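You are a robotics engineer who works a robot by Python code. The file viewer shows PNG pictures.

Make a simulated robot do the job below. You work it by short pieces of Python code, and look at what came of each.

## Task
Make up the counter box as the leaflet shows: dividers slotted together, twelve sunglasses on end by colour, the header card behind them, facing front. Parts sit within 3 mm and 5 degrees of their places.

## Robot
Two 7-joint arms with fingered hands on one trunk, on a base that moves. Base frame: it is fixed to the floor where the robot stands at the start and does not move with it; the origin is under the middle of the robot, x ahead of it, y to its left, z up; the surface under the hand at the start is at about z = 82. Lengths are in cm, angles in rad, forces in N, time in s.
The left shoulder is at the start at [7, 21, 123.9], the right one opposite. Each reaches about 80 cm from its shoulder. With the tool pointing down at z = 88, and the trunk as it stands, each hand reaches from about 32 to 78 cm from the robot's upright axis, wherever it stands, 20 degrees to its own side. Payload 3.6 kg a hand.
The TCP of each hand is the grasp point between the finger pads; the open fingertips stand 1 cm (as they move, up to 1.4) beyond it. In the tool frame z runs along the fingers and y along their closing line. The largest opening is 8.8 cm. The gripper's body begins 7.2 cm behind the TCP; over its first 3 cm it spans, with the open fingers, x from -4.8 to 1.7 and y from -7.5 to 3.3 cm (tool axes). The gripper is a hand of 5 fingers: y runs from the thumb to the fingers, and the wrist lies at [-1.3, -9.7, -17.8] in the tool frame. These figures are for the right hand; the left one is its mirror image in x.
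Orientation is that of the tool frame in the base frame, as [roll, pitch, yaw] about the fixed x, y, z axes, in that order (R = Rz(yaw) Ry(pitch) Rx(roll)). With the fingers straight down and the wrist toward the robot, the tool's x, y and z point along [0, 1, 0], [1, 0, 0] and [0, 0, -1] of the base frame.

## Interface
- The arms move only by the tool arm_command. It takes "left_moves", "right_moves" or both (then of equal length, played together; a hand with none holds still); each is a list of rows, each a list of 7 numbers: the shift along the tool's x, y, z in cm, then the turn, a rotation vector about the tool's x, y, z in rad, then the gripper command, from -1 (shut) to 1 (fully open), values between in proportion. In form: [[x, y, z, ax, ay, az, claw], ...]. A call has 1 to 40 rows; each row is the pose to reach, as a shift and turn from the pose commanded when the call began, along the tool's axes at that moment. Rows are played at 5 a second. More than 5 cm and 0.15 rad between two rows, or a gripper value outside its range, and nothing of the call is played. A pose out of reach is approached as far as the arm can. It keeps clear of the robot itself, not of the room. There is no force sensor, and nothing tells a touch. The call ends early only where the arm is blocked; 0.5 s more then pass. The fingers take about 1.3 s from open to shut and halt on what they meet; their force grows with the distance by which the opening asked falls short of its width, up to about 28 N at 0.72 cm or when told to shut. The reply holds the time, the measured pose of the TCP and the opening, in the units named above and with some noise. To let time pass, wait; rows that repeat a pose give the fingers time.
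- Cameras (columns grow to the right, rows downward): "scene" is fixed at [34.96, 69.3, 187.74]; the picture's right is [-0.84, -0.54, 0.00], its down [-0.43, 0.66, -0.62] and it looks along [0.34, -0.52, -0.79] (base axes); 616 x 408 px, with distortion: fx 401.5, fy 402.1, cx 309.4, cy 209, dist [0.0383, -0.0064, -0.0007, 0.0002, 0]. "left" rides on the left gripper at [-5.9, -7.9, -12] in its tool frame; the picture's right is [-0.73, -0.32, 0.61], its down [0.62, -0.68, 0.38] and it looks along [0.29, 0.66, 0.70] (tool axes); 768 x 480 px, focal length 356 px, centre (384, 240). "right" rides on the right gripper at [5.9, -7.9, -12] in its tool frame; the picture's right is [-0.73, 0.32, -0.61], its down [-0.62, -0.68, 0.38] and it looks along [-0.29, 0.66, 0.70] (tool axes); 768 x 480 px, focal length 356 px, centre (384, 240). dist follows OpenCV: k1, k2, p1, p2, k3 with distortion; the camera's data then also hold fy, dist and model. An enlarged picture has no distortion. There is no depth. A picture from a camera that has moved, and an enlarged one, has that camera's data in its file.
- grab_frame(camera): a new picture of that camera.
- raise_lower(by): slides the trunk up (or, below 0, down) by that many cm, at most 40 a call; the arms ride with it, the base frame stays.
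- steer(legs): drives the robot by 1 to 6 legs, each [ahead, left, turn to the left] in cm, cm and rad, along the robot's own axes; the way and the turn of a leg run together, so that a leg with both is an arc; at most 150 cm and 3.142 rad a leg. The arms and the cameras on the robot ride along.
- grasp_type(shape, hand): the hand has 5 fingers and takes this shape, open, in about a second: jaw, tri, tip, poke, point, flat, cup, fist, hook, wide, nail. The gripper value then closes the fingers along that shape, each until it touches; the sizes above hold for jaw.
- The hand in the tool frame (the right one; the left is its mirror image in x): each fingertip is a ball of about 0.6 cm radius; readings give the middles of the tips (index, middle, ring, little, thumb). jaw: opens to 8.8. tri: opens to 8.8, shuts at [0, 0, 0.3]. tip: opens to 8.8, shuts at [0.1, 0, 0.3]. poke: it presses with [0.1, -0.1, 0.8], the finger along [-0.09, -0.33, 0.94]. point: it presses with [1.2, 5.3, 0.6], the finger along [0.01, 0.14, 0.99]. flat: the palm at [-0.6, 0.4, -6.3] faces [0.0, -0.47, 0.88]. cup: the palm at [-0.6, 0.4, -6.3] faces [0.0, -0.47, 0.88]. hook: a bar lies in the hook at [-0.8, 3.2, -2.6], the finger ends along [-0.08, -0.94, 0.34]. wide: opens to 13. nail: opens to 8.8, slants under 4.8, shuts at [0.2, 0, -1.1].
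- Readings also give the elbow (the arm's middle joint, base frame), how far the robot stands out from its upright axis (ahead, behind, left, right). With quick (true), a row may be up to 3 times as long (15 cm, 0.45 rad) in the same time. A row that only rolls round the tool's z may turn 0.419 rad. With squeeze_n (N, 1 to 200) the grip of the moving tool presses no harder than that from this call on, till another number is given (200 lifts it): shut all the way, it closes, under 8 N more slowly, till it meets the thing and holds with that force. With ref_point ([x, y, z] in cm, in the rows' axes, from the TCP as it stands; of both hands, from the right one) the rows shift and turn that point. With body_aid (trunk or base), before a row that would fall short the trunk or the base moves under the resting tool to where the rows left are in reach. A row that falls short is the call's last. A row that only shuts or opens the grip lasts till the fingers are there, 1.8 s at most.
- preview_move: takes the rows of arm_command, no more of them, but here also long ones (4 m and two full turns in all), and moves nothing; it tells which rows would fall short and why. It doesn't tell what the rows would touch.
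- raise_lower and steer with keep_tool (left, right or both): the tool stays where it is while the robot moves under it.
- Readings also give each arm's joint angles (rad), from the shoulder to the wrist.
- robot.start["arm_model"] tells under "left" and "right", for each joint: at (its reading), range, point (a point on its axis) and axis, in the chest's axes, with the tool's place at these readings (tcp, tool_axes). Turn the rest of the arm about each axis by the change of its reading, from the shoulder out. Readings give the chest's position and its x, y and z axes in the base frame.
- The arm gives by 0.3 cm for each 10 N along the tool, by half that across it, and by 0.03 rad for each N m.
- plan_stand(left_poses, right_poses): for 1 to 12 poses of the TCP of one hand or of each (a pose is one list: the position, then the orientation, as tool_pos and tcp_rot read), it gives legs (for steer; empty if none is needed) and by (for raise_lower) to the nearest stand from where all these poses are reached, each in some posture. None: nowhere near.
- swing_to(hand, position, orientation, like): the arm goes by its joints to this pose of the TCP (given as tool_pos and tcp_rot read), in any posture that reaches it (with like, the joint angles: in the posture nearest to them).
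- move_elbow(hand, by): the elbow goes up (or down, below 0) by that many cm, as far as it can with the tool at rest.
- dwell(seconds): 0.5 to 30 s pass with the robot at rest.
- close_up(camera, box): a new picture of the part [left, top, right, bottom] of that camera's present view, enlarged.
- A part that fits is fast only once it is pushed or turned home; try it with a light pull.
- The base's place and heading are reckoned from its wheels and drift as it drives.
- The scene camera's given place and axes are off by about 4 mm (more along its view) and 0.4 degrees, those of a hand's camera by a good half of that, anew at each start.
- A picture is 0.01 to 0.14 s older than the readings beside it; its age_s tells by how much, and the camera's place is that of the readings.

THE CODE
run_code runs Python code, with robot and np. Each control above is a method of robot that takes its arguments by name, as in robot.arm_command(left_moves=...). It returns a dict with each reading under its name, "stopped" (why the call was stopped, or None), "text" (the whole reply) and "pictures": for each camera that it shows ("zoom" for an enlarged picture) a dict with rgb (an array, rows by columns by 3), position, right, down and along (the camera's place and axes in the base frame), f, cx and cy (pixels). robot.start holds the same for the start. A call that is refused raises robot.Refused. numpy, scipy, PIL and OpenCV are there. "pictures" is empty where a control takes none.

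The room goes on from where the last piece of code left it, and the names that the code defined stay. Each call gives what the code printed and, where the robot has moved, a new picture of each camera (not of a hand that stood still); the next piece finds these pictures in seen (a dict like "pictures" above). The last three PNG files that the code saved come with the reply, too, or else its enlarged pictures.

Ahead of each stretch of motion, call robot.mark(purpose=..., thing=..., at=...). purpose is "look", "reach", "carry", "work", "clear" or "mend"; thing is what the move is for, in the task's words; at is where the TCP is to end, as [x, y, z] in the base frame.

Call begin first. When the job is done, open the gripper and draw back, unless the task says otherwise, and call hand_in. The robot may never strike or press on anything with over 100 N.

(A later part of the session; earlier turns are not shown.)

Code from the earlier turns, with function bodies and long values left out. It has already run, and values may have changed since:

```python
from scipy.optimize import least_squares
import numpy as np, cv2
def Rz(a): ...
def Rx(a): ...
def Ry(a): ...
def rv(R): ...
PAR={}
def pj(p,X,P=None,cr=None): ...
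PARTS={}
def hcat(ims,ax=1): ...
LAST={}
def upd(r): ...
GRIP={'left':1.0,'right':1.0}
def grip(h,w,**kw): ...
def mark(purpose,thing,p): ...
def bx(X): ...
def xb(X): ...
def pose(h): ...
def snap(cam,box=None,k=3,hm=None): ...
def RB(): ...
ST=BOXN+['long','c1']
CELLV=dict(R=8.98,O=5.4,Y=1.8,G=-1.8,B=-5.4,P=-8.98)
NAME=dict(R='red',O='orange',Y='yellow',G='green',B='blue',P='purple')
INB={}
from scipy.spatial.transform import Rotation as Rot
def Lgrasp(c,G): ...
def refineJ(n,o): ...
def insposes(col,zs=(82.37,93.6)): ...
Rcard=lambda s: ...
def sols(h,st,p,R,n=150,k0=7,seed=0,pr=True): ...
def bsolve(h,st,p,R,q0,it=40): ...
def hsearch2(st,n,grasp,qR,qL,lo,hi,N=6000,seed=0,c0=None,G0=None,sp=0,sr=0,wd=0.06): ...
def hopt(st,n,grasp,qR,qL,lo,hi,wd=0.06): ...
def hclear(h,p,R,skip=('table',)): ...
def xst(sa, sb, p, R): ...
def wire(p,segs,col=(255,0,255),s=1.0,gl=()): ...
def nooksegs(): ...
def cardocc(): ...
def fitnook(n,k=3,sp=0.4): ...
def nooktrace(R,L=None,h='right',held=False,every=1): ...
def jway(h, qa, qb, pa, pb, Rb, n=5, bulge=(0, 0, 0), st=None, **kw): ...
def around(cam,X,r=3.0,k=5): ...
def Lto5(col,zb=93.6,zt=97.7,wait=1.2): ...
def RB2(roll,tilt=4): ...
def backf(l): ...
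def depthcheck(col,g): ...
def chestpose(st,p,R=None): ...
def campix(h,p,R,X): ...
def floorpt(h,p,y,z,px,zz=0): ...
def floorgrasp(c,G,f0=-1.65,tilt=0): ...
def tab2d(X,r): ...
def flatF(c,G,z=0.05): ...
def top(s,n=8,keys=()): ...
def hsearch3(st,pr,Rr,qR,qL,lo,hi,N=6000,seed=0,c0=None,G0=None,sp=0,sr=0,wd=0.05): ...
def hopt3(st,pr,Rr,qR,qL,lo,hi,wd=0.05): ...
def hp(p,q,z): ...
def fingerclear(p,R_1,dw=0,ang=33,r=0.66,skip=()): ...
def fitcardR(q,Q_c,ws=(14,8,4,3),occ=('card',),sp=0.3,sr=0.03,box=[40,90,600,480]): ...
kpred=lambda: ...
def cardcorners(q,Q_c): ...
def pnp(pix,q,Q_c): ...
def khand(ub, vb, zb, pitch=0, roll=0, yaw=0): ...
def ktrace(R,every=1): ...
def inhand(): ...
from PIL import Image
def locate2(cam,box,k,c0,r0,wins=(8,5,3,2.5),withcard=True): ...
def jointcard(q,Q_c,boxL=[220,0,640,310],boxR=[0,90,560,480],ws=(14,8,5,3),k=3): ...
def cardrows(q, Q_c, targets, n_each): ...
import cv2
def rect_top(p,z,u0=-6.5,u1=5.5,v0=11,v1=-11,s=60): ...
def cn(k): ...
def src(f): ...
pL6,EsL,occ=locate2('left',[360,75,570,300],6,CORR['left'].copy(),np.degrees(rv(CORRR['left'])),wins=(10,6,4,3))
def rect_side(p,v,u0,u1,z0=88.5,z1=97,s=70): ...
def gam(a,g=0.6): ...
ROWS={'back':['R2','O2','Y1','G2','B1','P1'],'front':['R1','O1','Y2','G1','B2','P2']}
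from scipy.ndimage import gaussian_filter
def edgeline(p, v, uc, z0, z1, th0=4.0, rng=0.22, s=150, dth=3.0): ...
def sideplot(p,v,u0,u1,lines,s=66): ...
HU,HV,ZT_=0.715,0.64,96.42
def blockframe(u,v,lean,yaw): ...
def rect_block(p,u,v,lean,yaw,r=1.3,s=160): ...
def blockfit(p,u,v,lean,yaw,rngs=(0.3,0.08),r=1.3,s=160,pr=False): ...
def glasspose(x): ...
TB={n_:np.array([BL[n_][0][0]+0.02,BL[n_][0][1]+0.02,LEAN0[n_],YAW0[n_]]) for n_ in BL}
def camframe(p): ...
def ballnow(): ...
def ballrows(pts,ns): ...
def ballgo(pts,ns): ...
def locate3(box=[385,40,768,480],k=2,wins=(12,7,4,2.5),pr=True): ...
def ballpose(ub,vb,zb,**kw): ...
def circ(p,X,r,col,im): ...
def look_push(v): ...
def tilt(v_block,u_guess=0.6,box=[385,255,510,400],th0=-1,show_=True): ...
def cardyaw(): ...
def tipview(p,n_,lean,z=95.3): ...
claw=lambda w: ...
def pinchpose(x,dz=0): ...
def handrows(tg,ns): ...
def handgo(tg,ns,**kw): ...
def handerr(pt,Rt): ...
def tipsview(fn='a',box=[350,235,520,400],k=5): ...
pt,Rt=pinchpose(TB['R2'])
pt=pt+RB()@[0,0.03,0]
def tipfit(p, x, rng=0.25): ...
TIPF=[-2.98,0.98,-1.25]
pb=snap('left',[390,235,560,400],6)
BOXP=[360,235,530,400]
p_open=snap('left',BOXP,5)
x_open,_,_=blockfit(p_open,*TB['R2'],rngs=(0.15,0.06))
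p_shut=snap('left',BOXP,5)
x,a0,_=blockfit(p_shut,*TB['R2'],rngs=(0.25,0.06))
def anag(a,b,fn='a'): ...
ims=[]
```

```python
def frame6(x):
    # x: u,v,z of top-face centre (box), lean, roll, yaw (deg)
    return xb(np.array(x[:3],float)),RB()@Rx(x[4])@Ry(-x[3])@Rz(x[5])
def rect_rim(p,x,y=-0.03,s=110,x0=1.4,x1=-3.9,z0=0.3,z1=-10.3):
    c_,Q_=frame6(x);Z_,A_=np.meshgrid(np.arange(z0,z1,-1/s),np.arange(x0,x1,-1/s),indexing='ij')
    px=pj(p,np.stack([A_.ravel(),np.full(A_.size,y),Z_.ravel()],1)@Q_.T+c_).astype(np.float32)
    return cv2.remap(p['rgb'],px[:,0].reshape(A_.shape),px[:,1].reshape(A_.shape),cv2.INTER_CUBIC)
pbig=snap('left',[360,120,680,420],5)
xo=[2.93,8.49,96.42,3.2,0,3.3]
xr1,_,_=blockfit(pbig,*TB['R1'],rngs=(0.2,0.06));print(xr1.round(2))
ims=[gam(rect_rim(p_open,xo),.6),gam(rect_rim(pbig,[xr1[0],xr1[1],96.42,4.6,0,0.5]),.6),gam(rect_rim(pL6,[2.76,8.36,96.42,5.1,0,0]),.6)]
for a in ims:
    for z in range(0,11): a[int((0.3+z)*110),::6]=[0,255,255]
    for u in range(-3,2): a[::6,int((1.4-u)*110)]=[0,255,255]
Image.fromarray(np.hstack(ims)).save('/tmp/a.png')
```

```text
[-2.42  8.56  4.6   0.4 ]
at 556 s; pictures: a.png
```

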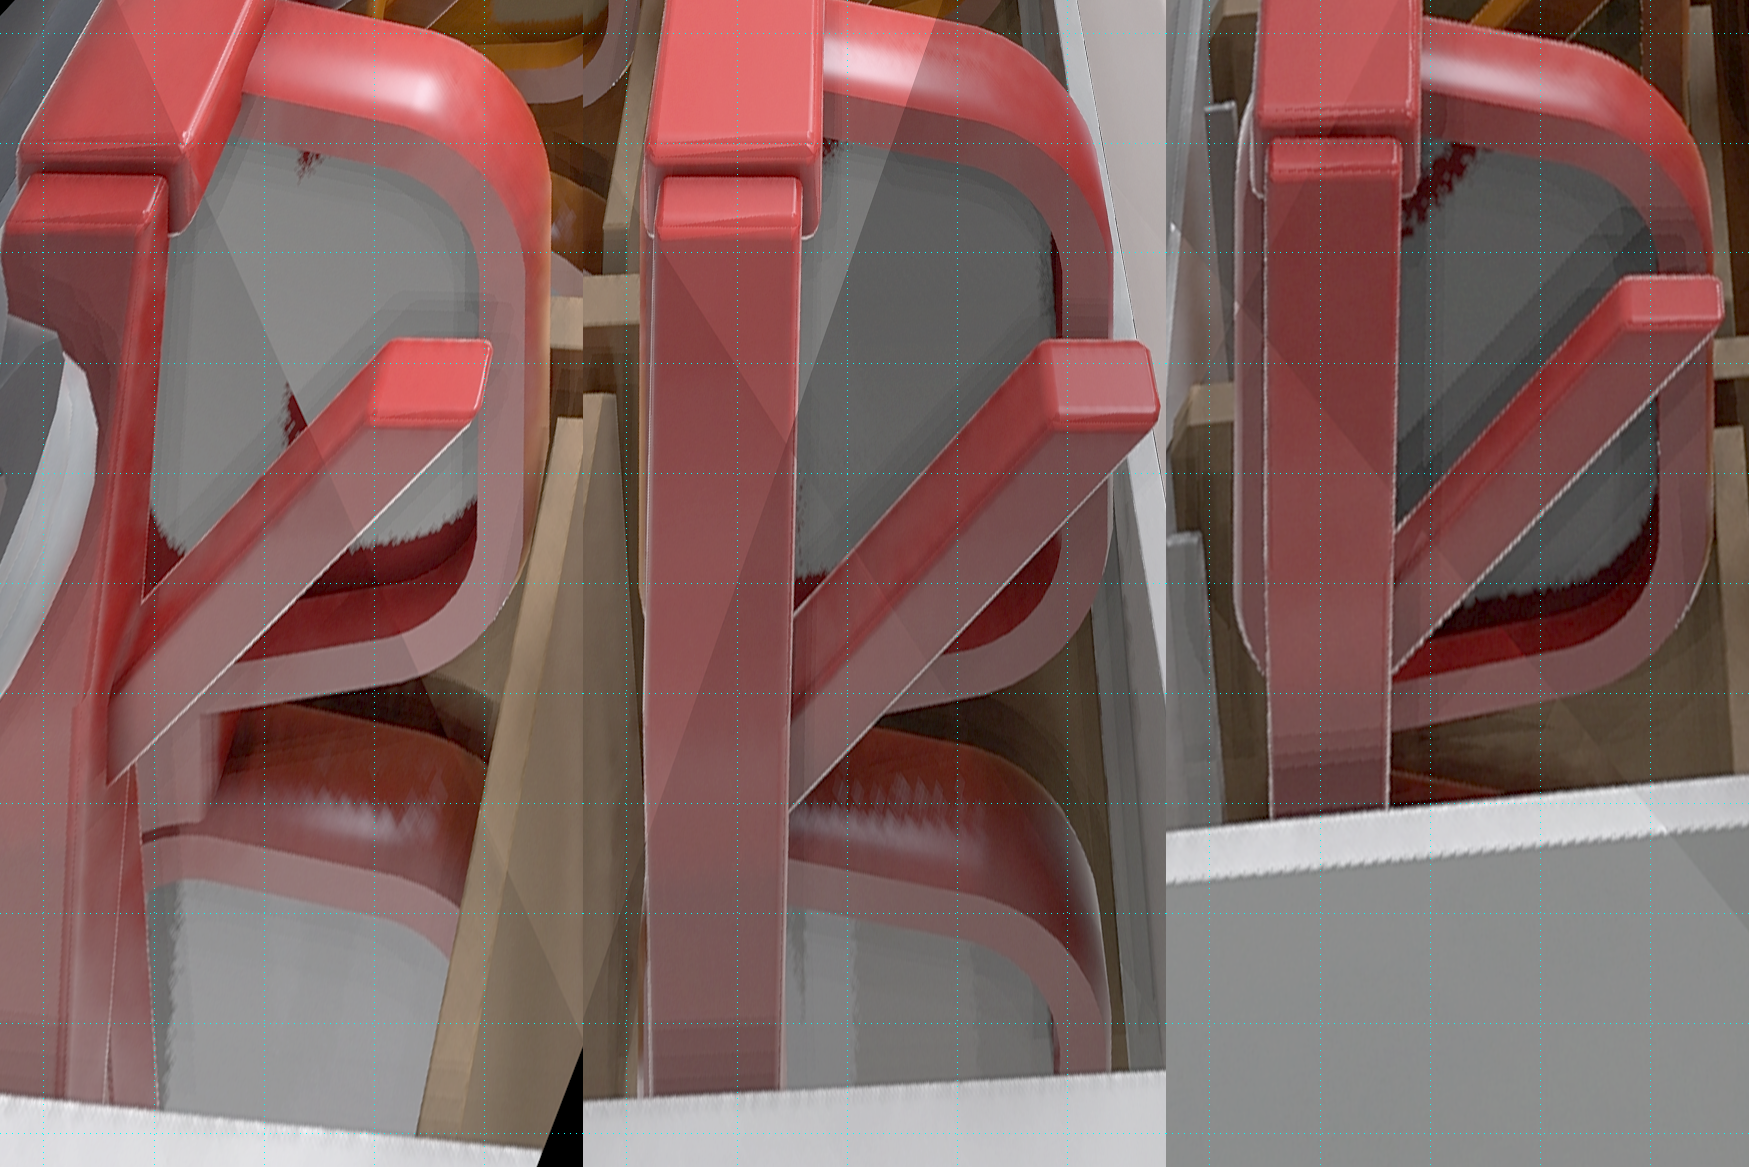

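```python
from scipy.ndimage import map_coordinates
SH=np.array([-3.38,-0.50,0.2,-6.55,0.2,1.3,1.3,0.42,-0.08,-3.38,0.73,-1.25])
def rimcurve(S_,off):
    xf,z1,k1,z2,k2,r1,r2=S_[:7];P_=[];N_=[]
    n1=np.array([-k1,1])/np.hypot(k1,1);n2=np.array([-k2,-1])/np.hypot(k2,1)
    cx1=xf+r1;cz1=z1+k1*cx1-r1*np.hypot(k1,1);cx2=xf+r2;cz2=z2-k2*cx2+r2*np.hypot(k2,1)
    c1=np.array([cx1,cz1]);c2=np.array([cx2,cz2]);a1=np.arctan2(n1[1],n1[0]);a2=np.arctan2(n2[1],n2[0])+2*np.pi
    for t in np.linspace(1.0,0.08,7): P_.append(c1+(r1-off)*n1+t*np.array([1,k1]));N_.append(n1)
    for a in np.linspace(a1,np.pi,9): n=np.array([np.cos(a),np.sin(a)]);P_.append(c1+(r1-off)*n);N_.append(n)
    for t in np.linspace(.06,.94,14): P_.append(np.array([xf+off,cz1+t*(cz2-cz1)]));N_.append(np.array([-1.,0]))
    for a in np.linspace(np.pi,a2,9): n=np.array([np.cos(a),np.sin(a)]);P_.append(c2+(r2-off)*n);N_.append(n)
    for t in np.linspace(0.08,1.2,8): P_.append(c2+(r2-off)*n2+t*np.array([1,-k2]));N_.append(n2)
    return np.array(P_),np.array(N_)
def templ(S_,cam):
    P_=[];N_=[];K_=[]
    for j,off in enumerate((0,S_[7])):
        a,n=rimcurve(S_,off);sg=1 if j==0 else -1
        P_.append(np.c_[a[:,0],np.full(len(a),S_[8]),a[:,1]]);N_.append(sg*np.c_[n[:,0],0*n[:,0],n[:,1]]);K_+=[j]*len(a)
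        a,n=a[22:],n[22:];P_.append(np.c_[a[:,0],np.full(len(a),S_[8]),-14.04-a[:,1]]);N_.append(sg*np.c_[n[:,0],0*n[:,0],-n[:,1]]);K_+=[2+j]*len(a)
    e=lambda H,ta:H+0.1*(np.hypot(1,ta)-1-ta);t=np.linspace(-1,1,9);o=np.ones(9)
    P_.append(np.c_[e(HU,max(0,HU-cam[0])/cam[2])*o,0.45*t,0*t]);N_.append(np.c_[o,0*o,0*o]);K_+=[4]*9
    P_.append(np.c_[0.5*t,-e(HV,max(0,cam[1]+HV)/cam[2])*o,0*t]);N_.append(np.c_[0*o,-o,0*o]);K_+=[5]*9
    P_.append(np.c_[S_[9]+0.42+0.28*t,S_[10]*o,S_[11]*o]);N_.append(np.c_[0*o,-o,0*o]);K_+=[6]*9
    return np.vstack(P_),np.vstack(N_),np.array(K_)
def rayblocked(o_,X_,boxes):
    bl=np.zeros(len(X_),bool)
    for R_,c_,h_ in boxes:
        a=(o_-c_)@R_;d=(X_-o_)@R_;d=np.where(np.abs(d)<1e-9,1e-9,d);t1=(-h_-a)/d;t2=(h_-a)/d;lo=np.minimum(t1,t2).max(1);hi=np.maximum(t1,t2).min(1);bl|=(lo<hi)&(lo<0.995)&(hi>0)
    return bl
def selfocc(c_,Q_):
    a=np.radians(43);Rr=np.array([[np.cos(a),0,np.sin(a)],[0,1,0],[-np.sin(a),0,np.cos(a)]])
    return [(Q_,c_+Q_@[0,1.15,-5],np.array([.66,.5,4.8])),(Q_@Rr,c_+Q_@[-1.85,0.95,-2.7],np.array([2.1,.3,.38])),(Q_,c_+Q_@[0,0,-0.4],np.array([.75,.66,.4])),(Q_,c_+Q_@[-2.98,0.92,-1.45],np.array([.45,.24,.22]))]
def pairobs(p,x,S_,win,n_=None):
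    c_,Q_=frame6(x);o_=camframe(p)[0];cam=(o_-c_)@Q_;P_,N_,K_=templ(S_,cam);X_=P_@Q_.T+c_;Nw=N_@Q_.T
    ob=[(R_,c2,h_+0.06) for R_,c2,h_ in (PARTS[m](PAR) for m in ST)]
    for m,x2 in TB.items():
        if m!=n_:
            c2,Q2=blockframe(*x2);ob+=selfocc(c2,Q2)+[(Q2,c2+Q2@[-1.2,-0.35,-7.2],np.array([2.25,.34,6.7]))]
    bl=rayblocked(o_,X_,ob)|(rayblocked(o_,X_,selfocc(c_,Q_))&(K_<4))
    if 'sq' not in p: p['sq']=gaussian_filter(np.sqrt(p['rgb'].astype(np.float32)+8),(1.2,1.2,0))
    a=pj(p,X_);b=pj(p,X_+0.05*Nw);Tw=np.where((K_<4)[:,None],np.cross(Q_[:,1],Nw),np.cross(Q_[:,2],Nw));tt=pj(p,X_+0.05*Tw)-a;tt/=np.linalg.norm(tt,axis=1)[:,None]
    nn=np.c_[-tt[:,1],tt[:,0]];nn*=np.sign(((b-a)*nn).sum(1))[:,None];ppc=p['f']/np.linalg.norm(X_-o_,axis=1)
    d=np.linspace(-1,1,41);g=0;H_,W_=p['rgb'].shape[:2]
    for s_ in(-0.04,0,0.04):
        pts=a[:,None]+(d[None,:,None]*win*nn[:,None]+s_*tt[:,None])*ppc[:,None,None]
        f=lambda q:cv2.remap(p['sq'],q[...,0].astype(np.float32),q[...,1].astype(np.float32),cv2.INTER_LINEAR)
        g=g+(f(pts+1.5*nn[:,None])-f(pts-1.5*nn[:,None]))/3
    g=np.linalg.norm(g,axis=2);i=(g*(1-0.3*d**2)).argmax(1);ok=~bl&(i>0)&(i<40)&(g.max(1)>0.22)&(a[:,0]>8)&(a[:,1]>8)&(a[:,0]<W_-8)&(a[:,1]<H_-8)
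    ii=np.clip(i,1,39);k=np.arange(len(i));den=g[k,ii-1]-2*g[k,ii]+g[k,ii+1];sub=np.clip(0.5*(g[k,ii-1]-g[k,ii+1])/np.where(np.abs(den)<1e-6,-1e-6,den),-.5,.5)
    return dict(p=p,cam=cam,ok=ok,pt=a+((d[ii]+sub*0.05)*win*ppc)[:,None]*nn,nn=nn,ppc=ppc,K=K_,vis=~bl)
def pairres(ob,x,S_):
    c_,Q_=frame6(x);P_=templ(S_,ob['cam'])[0];return (((pj(ob['p'],P_@Q_.T+c_)-ob['pt'])*ob['nn']).sum(1)/ob['ppc'])[ob['ok']]
def pairfit(ps,x0,n_,sd=(.3,.3,.03,2,1,3),wins=(0.2,0.12,0.07,0.05),pr=True):
    x0=np.array(x0,float);x=x0.copy();sd=np.array(sd,float)
    for win in wins:
        obs=[pairobs(p,x,SH,win,n_) for p in ps];s_=max(0.012,win/6)
        r_=least_squares(lambda y:np.r_[np.concatenate([np.arcsinh(pairres(o,y,SH)/s_*1.5)/1.5 for o in obs])*0.5,(y-x0)/sd],x,x_scale=[.1,.1,.1,1,1,1]);x=r_.x
    rr=np.concatenate([pairres(o,x,SH) for o in obs]);se=np.sqrt(np.diag(np.linalg.inv(r_.jac.T@r_.jac)))
    if pr: print(n_,'top',x[:3].round(2),'lean/roll/yaw',x[3:].round(1),'foot',bx(frame6(x)[0]+frame6(x)[1]@[0,0,-14.04]).round(2),'n',[np.bincount(o['K'][o['ok']],minlength=7).tolist() for o in obs],'mad %.3f'%np.median(np.abs(rr)),'se',se.round(2))
    return x,obs
def pairshow(ob,x,size=700):
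    p=ob['p'];c_,Q_=frame6(x);a=pj(p,templ(SH,ob['cam'])[0]@Q_.T+c_);im=gam(p['rgb'],.7).copy()
    for q_,v_,k_ in zip(a,ob['vis'],ob['ok']):
        if v_: cv2.circle(im,(int(round(q_[0])),int(round(q_[1]))),2,(0,255,0) if k_ else (255,255,0),-1)
    v_=a[ob['vis']];lo=np.maximum(v_.min(0)-40,0).astype(int);hi=(v_.max(0)+40).astype(int);im=im[lo[1]:hi[1],lo[0]:hi[0]];s_=size/max(im.shape[:2]);return cv2.resize(im,None,fx=s_,fy=s_)
CAL=[(pbig,'R1',[-2.43,8.54,96.42,4.6,0,0.5]),(pL6,'R1',[-2.46,8.56,96.42,4.6,0,0.5]),(p_open,'R2',[2.93,8.49,96.42,3.2,0,3.3]),(pbig,'O1',[-2.33,4.74,96.42,3.8,0,4.5])]
print('pL6 is from before the box slid; left out');CAL.pop(1)
X0=[np.array(c[2],float) for c in CAL];Xc=[x.copy() for x in X0];S0_=SH.copy()
for win in (0.2,0.12,0.07,0.05):
    obs=[pairobs(c[0],x,SH,win,c[1]) for c,x in zip(CAL,Xc)];s_=max(0.012,win/6)
    def f(y):
        S_=y[:12];o=[(S_-S0_)/[.2,.2,.05,.2,.05,.3,.3,.05,.05,.02,.1,.02]]
        for k,ob in enumerate(obs): x=y[12+6*k:18+6*k];o+=[0.5*np.arcsinh(pairres(ob,x,S_)/s_*1.5)/1.5,(x-X0[k])/[.1,.1,.02,.5,.15 if k!=1 else .6,.7]]
        return np.concatenate(o)
    r_=least_squares(f,np.r_[SH,np.concatenate(Xc)]);SH=r_.x[:12];Xc=list(r_.x[12:].reshape(-1,6))
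print(SH.round(3),np.round(Xc,2),[np.median(np.abs(pairres(o,x,SH))).round(3) for o,x in zip(obs,Xc)])
xs,ob=pairfit([p_shut],[2.96,8.71,96.42,3.4,0,2.7],'R2',sd=(.3,.3,.08,2,1.5,3))
Image.fromarray(hcat([pairshow(o,x,620) for o,x in zip(obs,Xc)])).save('/tmp/a.png');Image.fromarray(pairshow(ob[0],xs)).save('/tmp/b.png')
```

```text
pL6 is from before the box slid; left out
[-3.38 -0.41  0.2  -6.53  0.2   1.5   1.52  0.42 -0.07 -3.38  0.8  -1.25] [[-2.42  8.56 96.42  4.67 -0.01  0.41]
 [ 2.93  8.5  96.41  3.89 -0.73  2.99]
 [-2.3   4.77 96.42  3.74  0.02  4.31]] [np.float64(0.001), np.float64(0.001), np.float64(0.002)]
R2 top [ 2.96  8.71 96.41] lean/roll/yaw [ 4.  -0.6  3.5] foot [ 3.95  8.58 82.41] n [[43, 30, 11, 12, 7, 9, 9]] mad 0.002 se [0.02 0.02 0.03 0.23 0.08 0.23]
at 556 s; pictures: a.png, b.png
```

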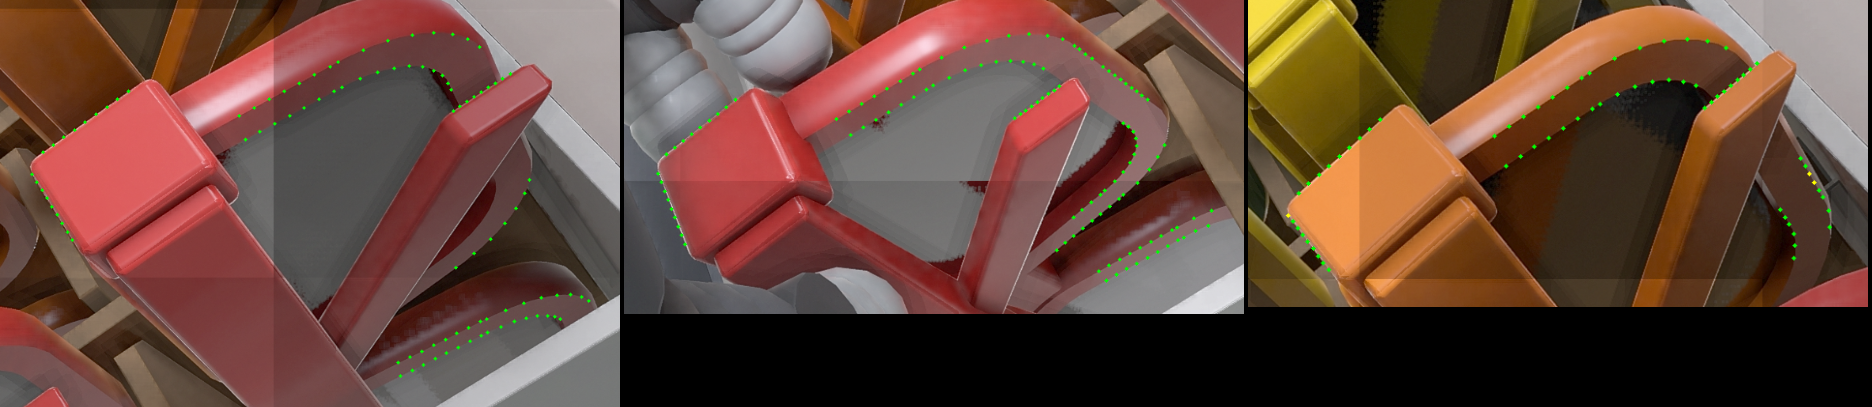

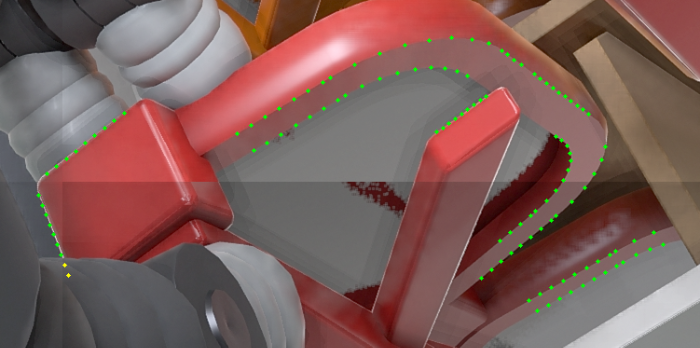

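```python
pbig=snap('left',[300,20,680,420],5)
XM={}
for n_ in ('O2','Y1','G2','B1','P1','R1','O1','Y2','G1','B2','P2'):
    t=TB[n_];XM[n_],ob=pairfit([pbig],[t[0]+0.03,t[1]+0.03,96.42,t[2],0,t[3]],n_,sd=(.15,.15,.015,1.0,0.3,1.5),wins=(0.12,0.07,0.05))
pSn=snap('scene',[185,262,308,385],6)
def divtop(p,vs=(9.9,6.3,2.7,-0.9,-4.5,-8.0)):
    out=[]
    for v in vs:
        a=rect_top(p,91.78,u0=-1.0,u1=0.2,v0=v+0.12,v1=v-0.12,s=200).astype(float);g=np.linalg.norm(np.gradient(gaussian_filter(a.mean(1),(2,0)),axis=0),axis=1)
        sc=g[:-58]+g[58:];i=sc.argmax();out.append(round(0.2-(i+29)/200,2))
    return out
print('long divider top centre, scene now',divtop(pSn),'left',divtop(pbig,(9.7,9.0,8.0,5.9,4.6)))
a=gam(rect_top(pbig,91.78,u0=-2,u1=1.2,v0=11.2,v1=0,s=140));b_=gam(rect_top(pSn,91.78,u0=-2,u1=1.2,v0=11.2,v1=-11.2,s=70))
for u in (-0.215,-0.515): a[int((1.2-u)*140),::5]=[0,255,255];b_[int((1.2-u)*70),::5]=[0,255,255]
Image.fromarray(np.vstack([a[:,:1560],b_[:,:1560]])).save('/tmp/a.png')
```

```text
O2 top [ 2.75  4.88 96.42] lean/roll/yaw [ 4.9 -0.2 -2.1] foot [ 3.95  4.84 82.43] n [[30, 26, 0, 0, 3, 1, 9]] mad 0.002 se [0.02 0.02 0.01 0.27 0.15 0.46]
Y1 top [ 2.81  1.27 96.42] lean/roll/yaw [ 4.1  0.  -1.8] foot [ 3.8   1.28 82.41] n [[22, 24, 0, 0, 5, 9, 9]] mad 0.002 se [0.02 0.02 0.01 0.3  0.23 0.43]
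G2 top [ 2.64 -2.22 96.41] lean/roll/yaw [ 6.1  0.1 -1.3] foot [ 4.14 -2.2  82.45] n [[21, 22, 0, 0, 9, 9, 9]] mad 0.005 se [0.02 0.03 0.01 0.28 0.28 0.54]
B1 top [ 2.66 -5.97 96.41] lean/roll/yaw [ 5.9  0.1 -0.7] foot [ 4.11 -5.95 82.45] n [[24, 12, 0, 0, 9, 9, 9]] mad 0.004 se [0.01 0.03 0.01 0.28 0.29 0.6 ]
P1 top [ 2.76 -9.49 96.41] lean/roll/yaw [ 4.5  0.  -0.7] foot [ 3.86 -9.48 82.42] n [[25, 11, 0, 0, 9, 9, 9]] mad 0.005 se [0.01 0.04 0.01 0.25 0.29 0.63]
R1 top [-2.42  8.56 96.42] lean/roll/yaw [ 4.7 -0.   0.4] foot [-1.28  8.56 82.43] n [[22, 17, 16, 16, 9, 9, 9]] mad 0.001 se [0.01 0.01 0.01 0.1  0.06 0.19]
O1 top [-2.3   4.77 96.42] lean/roll/yaw [3.7 0.  4.3] foot [-1.38  4.78 82.41] n [[22, 20, 0, 0, 8, 9, 9]] mad 0.002 se [0.01 0.02 0.01 0.14 0.24 0.28]
Y2 top [-2.32  1.38 96.42] lean/roll/yaw [ 3.8 -0.   3.6] foot [-1.39  1.37 82.41] n [[13, 13, 0, 0, 9, 9, 9]] mad 0.001 se [0.01 0.02 0.01 0.35 0.29 0.52]
G1 top [-2.52 -2.45 96.42] lean/roll/yaw [ 4.7 -0.1 -2.7] foot [-1.37 -2.47 82.43] n [[12, 12, 0, 0, 9, 9, 9]] mad 0.004 se [0.01 0.03 0.01 0.44 0.29 0.73]
B2 top [-2.5  -5.92 96.42] lean/roll/yaw [ 4.5 -0.  -1.8] foot [-1.38 -5.93 82.42] n [[12, 12, 0, 0, 9, 9, 9]] mad 0.002 se [0.01 0.03 0.01 0.4  0.29 0.77]
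P2 top [-2.4  -9.32 96.42] lean/roll/yaw [ 2.8 -0.  -1.4] foot [-1.72 -9.32 82.39] n [[12, 11, 0, 0, 9, 9, 9]] mad 0.006 se [0.01 0.04 0.01 0.42 0.29 0.87]
long divider top centre, scene now [np.float64(-0.49), np.float64(-0.48), np.float64(-0.46), np.float64(-0.46), np.float64(-0.47), np.float64(-0.46)] left [np.float64(-0.43), np.float64(-0.43), np.float64(-0.44), np.float64(-0.44), np.float64(-0.47)]
at 556 s; pictures: a.png
```

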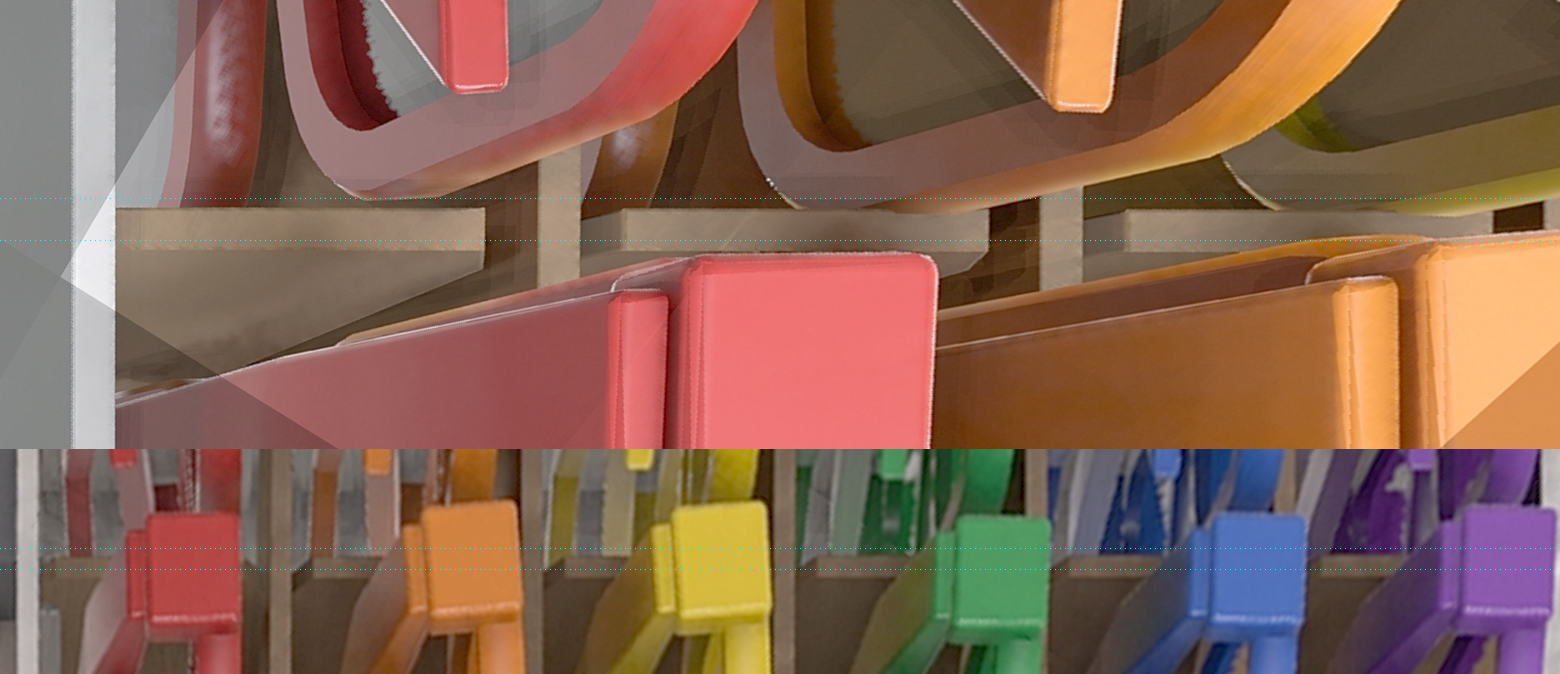

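```python
for n_,x in XM.items(): TB[n_]=np.array([x[0]-0.02,x[1]-0.02,x[3],x[5]]);INB[n_]=glasspose(TB[n_])
def target6(n_,dz=0,foot=None,lean=None,yaw=None):
    back=n_ in ROWS['back'];foot=(3.70 if back else -1.69) if foot is None else foot;lean=(3.2 if back else 2.6) if lean is None else lean;yaw=(0 if back else -0.5) if yaw is None else yaw
    return np.array([foot-14.04*np.sin(np.radians(lean)),CELLV[n_[0]]-0.54+(0.0 if back else 0.03),96.42+dz,lean,0,yaw])
def handfor(x,xt):
    p,R=pose('left');c0,Q0=frame6(x);c1,Q1=frame6(xt);D_=Q1@Q0.T;return c1+D_@(p-c0),D_@R
def carried(x,p0,R0):
    p,R=pose('left');c0,Q0=frame6(x);D_=R@R0.T;c1=p+D_@(c0-p0);e=Rot.from_matrix(RB().T@D_@Q0).as_euler('XYZ',degrees=True);return np.r_[bx(c1),-e[1],e[0],e[2]]
def locate4(pr=False):
    # box walls + dividers first, then refine with the resting pairs' top blocks as extra marks
    return locate3(box=[385,60,740,470],k=3,wins=(12,7,4,2.5),pr=pr)
def meas(n_,x0,sd=(.3,.3,.06,2,1.5,3),fn='a',pr=True):
    p_=snap('left',BOXP,5);x,ob=pairfit([p_],x0,n_,sd=sd,pr=pr)
    if fn: Image.fromarray(pairshow(ob[0],x,800)).save(f'/tmp/{fn}.png')
    return x
xt=target6('R2',0.2);pt,Rt=handfor(xs,xt);p0,R0=pose('left')
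handgo([(p0+[0,0,0.2],R0,-1),(pt,Rt,-1)],[1,3])
pl,ov=locate4(True);handerr(pt,Rt);xp=carried(xs,p0,R0);print('carried',xp.round(2),'aim',xt.round(2))
x=meas('R2',xp)
```

```text
t 557.5 stopped None w 1.26 yaw 10
edges ['boxF1', 'boxF1', 'boxF2', 'boxB2', 'boxL0', 'boxL0', 'c41', 'c51'] rms 0.66 d [ 0.09 -0.1  -0.02] [-0.08 -0.1  -0.1 ] ball [ 2.45  8.71 95.99]
hand - aim: d [0.05 0.02 0.04] rot [-0.19  0.11 -0.09] tips [[-0.7, 1.13, 0.47], [0.71, 1.09, 0.39], [-0.01, -1.48, 0.15]]
carried [ 2.97  8.44 96.66  3.09 -0.2  -0.09] aim [ 2.92  8.42 96.62  3.2   0.    0.  ]
R2 top [ 2.97  8.42 96.6 ] lean/roll/yaw [ 3.3 -0.3 -0.1] foot [ 3.78  8.35 82.59] n [[44, 30, 11, 13, 9, 9, 9]] mad 0.002 se [0.02 0.02 0.03 0.21 0.08 0.22]
at 557 s; pictures: scene, left, a.png
```

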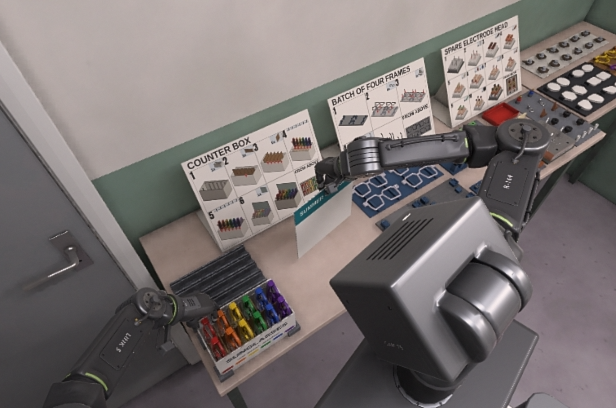

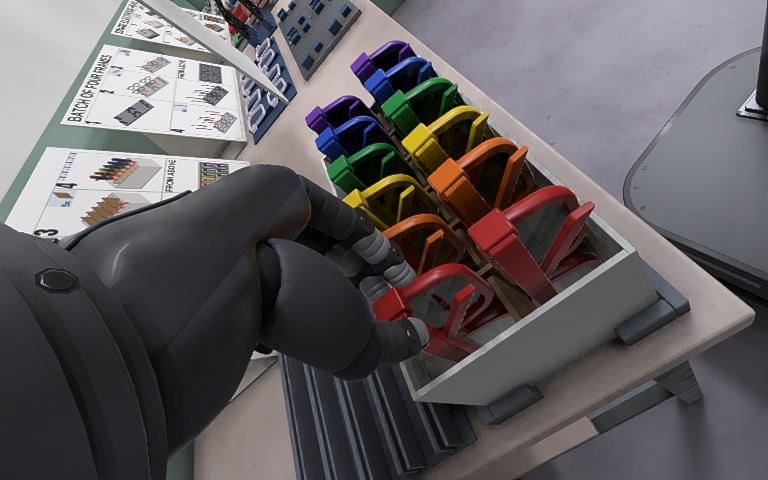

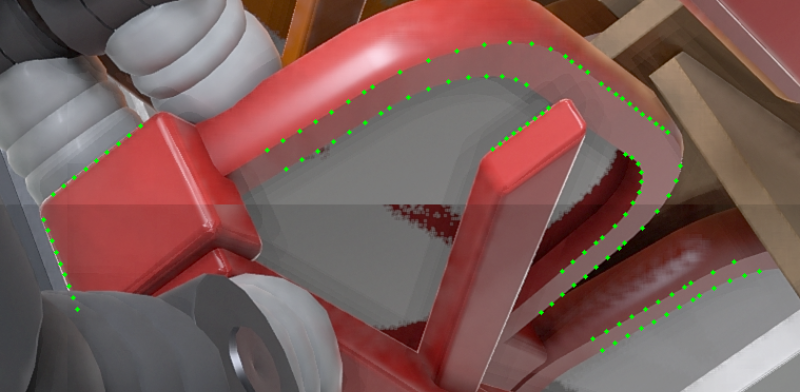

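```python
def setdown(n_,x,w=2.05,**kw):
    xt=target6(n_,-0.03,**kw);pt,Rt=handfor(x,xt);p0,R0=pose('left');up=np.array([0,0,max(0.0,x[2]-xt[2])])
    handgo([(pt+0.8*up,Rt,-1),(pt,Rt,-1)],[1,2]);locate4();xp=carried(x,p0,R0);print('set down:',end=' ');x=meas(n_,xp,fn=None)
    grip('left',w,quiet=True);locate4();x[2]=96.42;print('let go  :',end=' ');x=meas(n_,x,sd=(.3,.3,.02,2,1.5,3),pr=True)
    TB[n_]=np.array([x[0]-0.02,x[1]-0.02,x[3],x[5]]);INB[n_]=glasspose(TB[n_]);print('w',LAST['left_width'],cardyaw());return x
x=setdown('R2',x)
```

```text
t 558.4 stopped None w 1.26 yaw 10
set down: R2 top [ 2.91  8.44 96.34] lean/roll/yaw [ 3.6 -0.2 -0.3] foot [ 3.78  8.39 82.32] n [[40, 30, 11, 12, 9, 9, 9]] mad 0.002 se [0.02 0.02 0.03 0.22 0.08 0.22]
let go  : R2 top [ 2.84  8.43 96.41] lean/roll/yaw [ 3.9 -0.1 -1.6] foot [ 3.79  8.39 82.4 ] n [[41, 30, 11, 12, 9, 9, 9]] mad 0.003 se [0.02 0.02 0.02 0.24 0.06 0.22]
w 2.02 ('right tips', [[0.69, 0.16, 0.24], [-0.62, 0.48, 0.24], [0.06, -0.82, 0.31]], 'yaw 14')
at 560 s; pictures: scene, left, a.png
```

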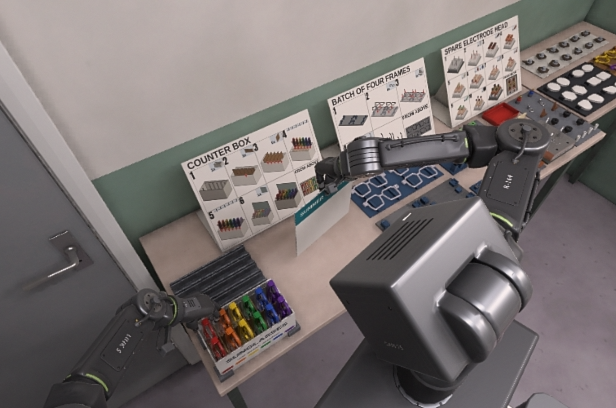

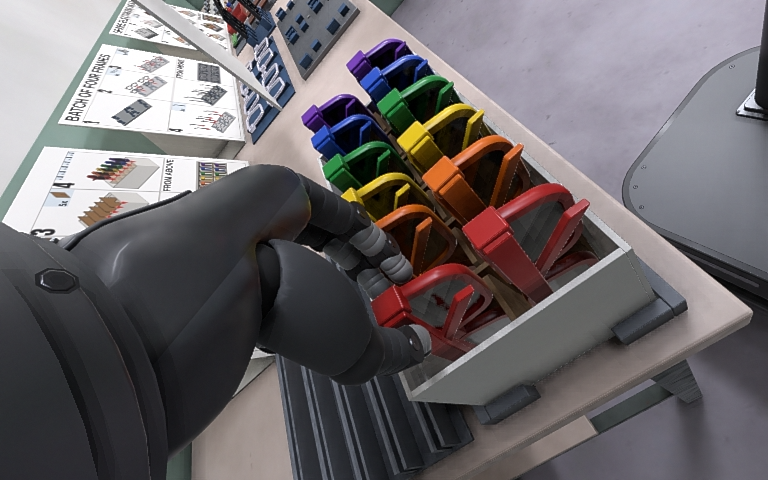

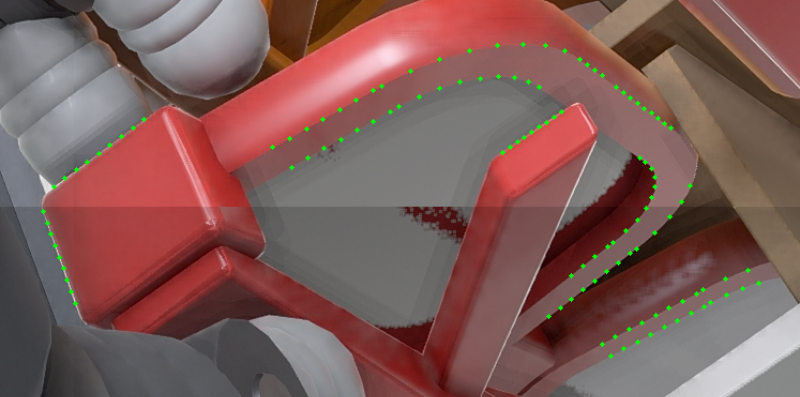

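```python
def measall(names,box=[300,20,700,470],k=4,upd_=True,p_=None):
    p_=p_ or snap('left',box,k)
    for n_ in names:
        t=TB[n_];x,ob=pairfit([p_],[t[0]+0.02,t[1]+0.02,96.42,t[2],0,t[3]],n_,sd=(.2,.25,.015,1.0,0.7,2),wins=(0.2,0.12,0.07,0.05));XM[n_]=x
        if upd_: TB[n_]=np.array([x[0]-0.02,x[1]-0.02,x[3],x[5]]);INB[n_]=glasspose(TB[n_])
measall(['O2'],upd_=False);print('before',TB['O2'].round(2))
def hover(n_,w=2.0,up=1.9,n_across=3):
    pt,Rt=pinchpose(TB[n_],up);p0,R0=pose('left')
    mark('mend','%s %s sunglasses (leaning or turned over 5 degrees)'%('back' if n_ in ROWS['back'] else 'front',NAME[n_[0]]),pinchpose(TB[n_])[0])
    handgo([(p0+[0,0,up+0.2],R0,GRIP['left']),(pt+[0,0,0.3],Rt,GRIP['left']),(pt,Rt,GRIP['left'])],[[0.3,0.7,1],n_across,1]);locate4(True);handerr(pt,Rt)
hover('O2');measall(['R2','O2','Y1']);tipsview()
```

```text
O2 top [ 2.53  4.66 96.42] lean/roll/yaw [ 5.7 -0.2 -4.2] foot [ 3.92  4.61 82.45] n [[19, 12, 0, 0, 7, 8, 5]] mad 0.014 se [0.02 0.02 0.01 0.32 0.44 0.55]
before [ 2.73  4.86  4.9  -2.06]
t 561.8 stopped None w 2.09 yaw 14
edges ['boxF1', 'boxF1', 'boxF2', 'boxB1', 'boxB1', 'boxB2', 'boxL0', 'boxL0', 'boxR0', 'boxI1', 'c11', 'c21', 'c31', 'c41', 'c51'] rms 0.60 d [-0.02 -0.08  0.03] [-0.19 -0.15 -0.09] ball [ 2.44  5.21 97.53]
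hand - aim: d [ 0.11 -0.04 -0.05] rot [0.48 0.32 0.34] tips [[-0.77, 1.65, 0.37], [0.72, 1.67, 0.33], [-0.07, -1.74, 0.22]]
R2 top [ 2.83  8.45 96.42] lean/roll/yaw [ 4.1 -0.1 -1.1] foot [ 3.85  8.41 82.41] n [[29, 27, 2, 4, 9, 9, 9]] mad 0.007 se [0.01 0.01 0.01 0.26 0.09 0.29]
O2 top [ 2.77  5.   96.42] lean/roll/yaw [ 5.1 -0.  -3.3] foot [ 4.03  4.99 82.43] n [[32, 18, 4, 0, 7, 6, 9]] mad 0.015 se [0.02 0.02 0.01 0.3  0.13 0.39]
Y1 top [ 2.81  1.27 96.42] lean/roll/yaw [ 4.  -0.3 -2.1] foot [ 3.79  1.19 82.41] n [[26, 31, 1, 0, 3, 7, 9]] mad 0.004 se [0.02 0.02 0.01 0.28 0.13 0.34]
at 562 s; pictures: scene, left, a.png
```

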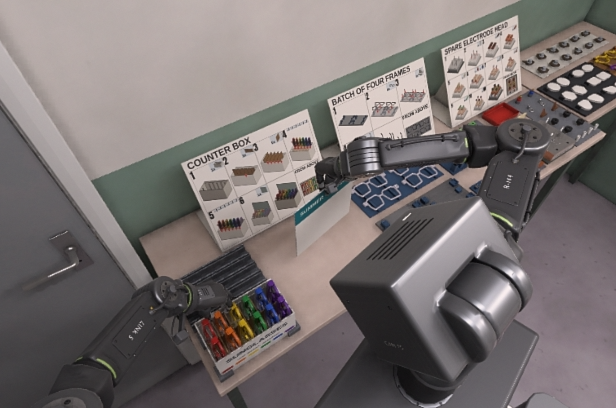

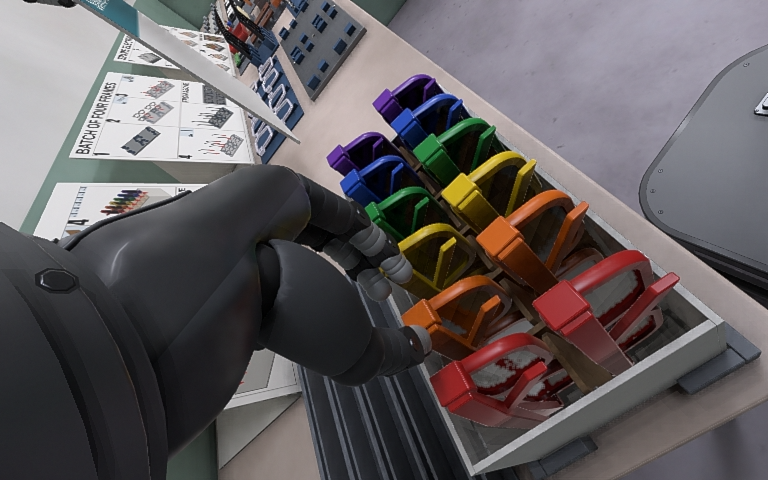

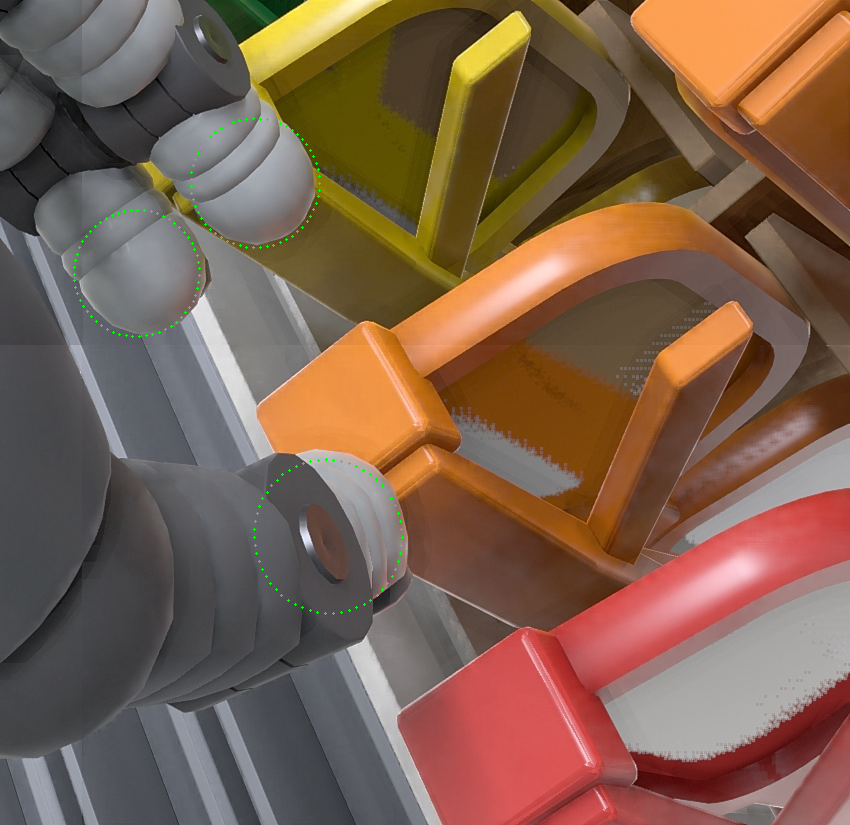

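```python
def bestfit(p_,n_,x0,sd=(.3,.3,.015,2,1.5,3),dvs=(-0.2,0,0.2),drs=(-1,0,1)):
    best=[]
    for dv in dvs:
        for dr in drs:
            x,ob=pairfit([p_],np.array(x0)+[0,dv,0,0,dr,0],n_,sd=sd,pr=False,wins=(0.2,0.1,0.06,0.05));rr=pairres(ob[0],x,SH);best.append(((np.abs(rr)<0.01).sum(),tuple(x)))
    x=np.array(max(best)[1]);x[2]=x0[2] if sd[2]<0.02 else x[2];return pairfit([p_],x,n_,sd=sd,wins=(0.06,0.05))
p_=snap('left',[360,235,600,450],5);ims=[]
for n_ in('O2','R2'):
    t=TB[n_];x,ob=bestfit(p_,n_,[t[0],t[1],96.42,t[2],0,t[3]]);ims.append(pairshow(ob[0],x,800));XM[n_]=x
Image.fromarray(hcat(ims)).save('/tmp/a.png')
```

```text
O2 top [ 2.78  5.28 96.42] lean/roll/yaw [ 4.8 -1.7 -0.6] foot [ 3.96  4.88 82.43] n [[33, 18, 9, 3, 5, 9, 9]] mad 0.002 se [0.01 0.01 0.01 0.27 0.07 0.22]
R2 top [ 2.84  8.43 96.42] lean/roll/yaw [ 3.6  0.6 -1.2] foot [ 3.73  8.59 82.4 ] n [[29, 26, 3, 0, 9, 9, 9]] mad 0.005 se [0.01 0.01 0.01 0.27 0.11 0.3 ]
at 562 s; pictures: a.png
```

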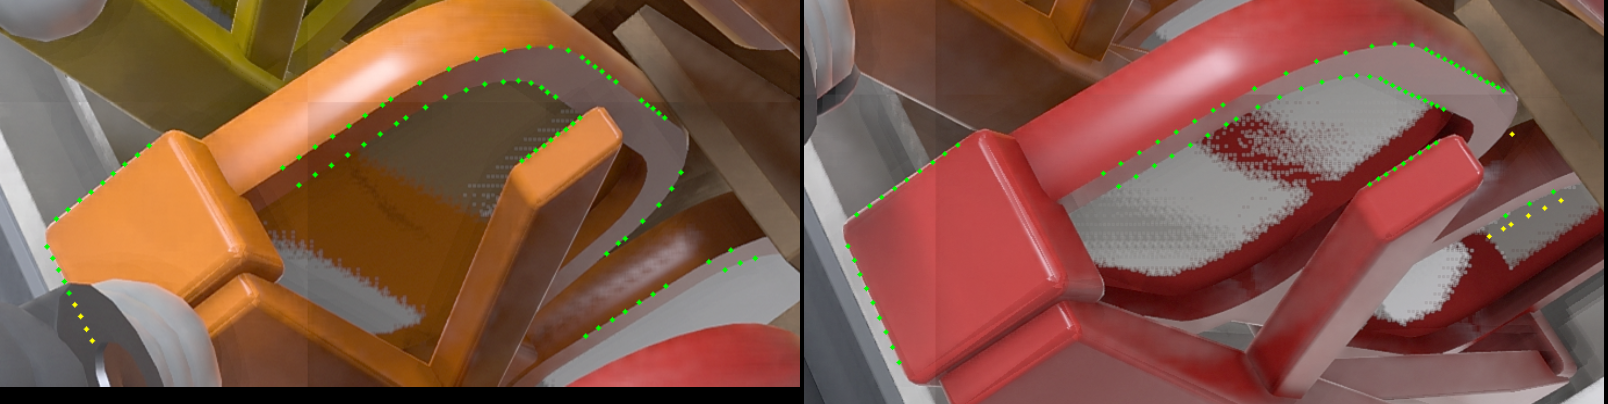

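```python
TB['R2']=np.array([2.82,8.42,3.9,-1.3]);INB['R2']=glasspose(TB['R2'])
WO=1.95;DZ=0.08
def godown(n_,x,vfin=None,dv=-0.04):
    # x: present 6-pose of the pair; comes down on a slant if its top is off to one side
    t=np.array([x[0],x[1],x[3],x[5]]);vfin=x[1] if vfin is None else vfin;pt,Rt=pinchpose(np.array([t[0],vfin+dv,t[2],t[3]]),DZ);s_=RB()@[0,x[1]-vfin,0]
    handgo([(pt+s_+[0,0,1.2],Rt,claw(WO)),(pt+s_+[0,0,0.6],Rt,claw(WO)),(pt,Rt,claw(WO))],[2,1,[0.4,0.75,1.0]]);locate4();handerr(pt,Rt)
def pinchit(n_,x):
    grip('left',0,squeeze_n=8,quiet=True);locate4();print('w',LAST['left_width'],'tips',np.array(LAST['left_fingertips'])[[0,1,4]].tolist())
    p_=snap('left',BOXP,5);p,R=pose('left');x0=np.array(x,float);x0[1]=bx(p)[1]-0.02;x,ob=bestfit(p_,n_,x0,sd=(.3,.3,.06,2,1.5,3));Image.fromarray(pairshow(ob[0],x,800)).save('/tmp/b.png');return x
x=XM['O2'].copy();godown('O2',x,vfin=4.92)
p_=tipsview(box=[350,200,560,440]);xo,ob=bestfit(p_,'O2',[2.78,5.0,96.42,4.8,-0.5,-1]);xr,ob=bestfit(p_,'R2',[2.84,8.43,96.42,3.9,0,-1.2]);xy,ob=bestfit(p_,'Y1',[2.81,1.27,96.42,4.1,0,-2])
```

```text
t 563.4 stopped None w 1.93 yaw 11
hand - aim: d [-0.1   0.01  0.07] rot [-0.32 -0.02 -0.04] tips [[-0.77, 1.65, 0.37], [0.72, 1.53, 0.33], [-0.05, -1.57, 0.28]]
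O2 top [ 2.73  5.04 96.42] lean/roll/yaw [ 5.1 -0.7 -2. ] foot [ 3.96  4.86 82.43] n [[41, 30, 3, 3, 9, 9, 9]] mad 0.002 se [0.01 0.01 0.01 0.19 0.07 0.23]
R2 top [ 2.84  8.45 96.41] lean/roll/yaw [ 3.9 -0.2 -1.3] foot [ 3.79  8.39 82.41] n [[31, 25, 6, 8, 9, 9, 9]] mad 0.003 se [0.01 0.01 0.01 0.28 0.06 0.23]
Y1 top [ 2.8   0.89 96.42] lean/roll/yaw [ 4.1  1.2 -2.7] foot [ 3.8   1.19 82.42] n [[26, 26, 0, 0, 2, 7, 9]] mad 0.002 se [0.02 0.02 0.01 0.33 0.22 0.45]
at 563 s; pictures: scene, left, a.png
```

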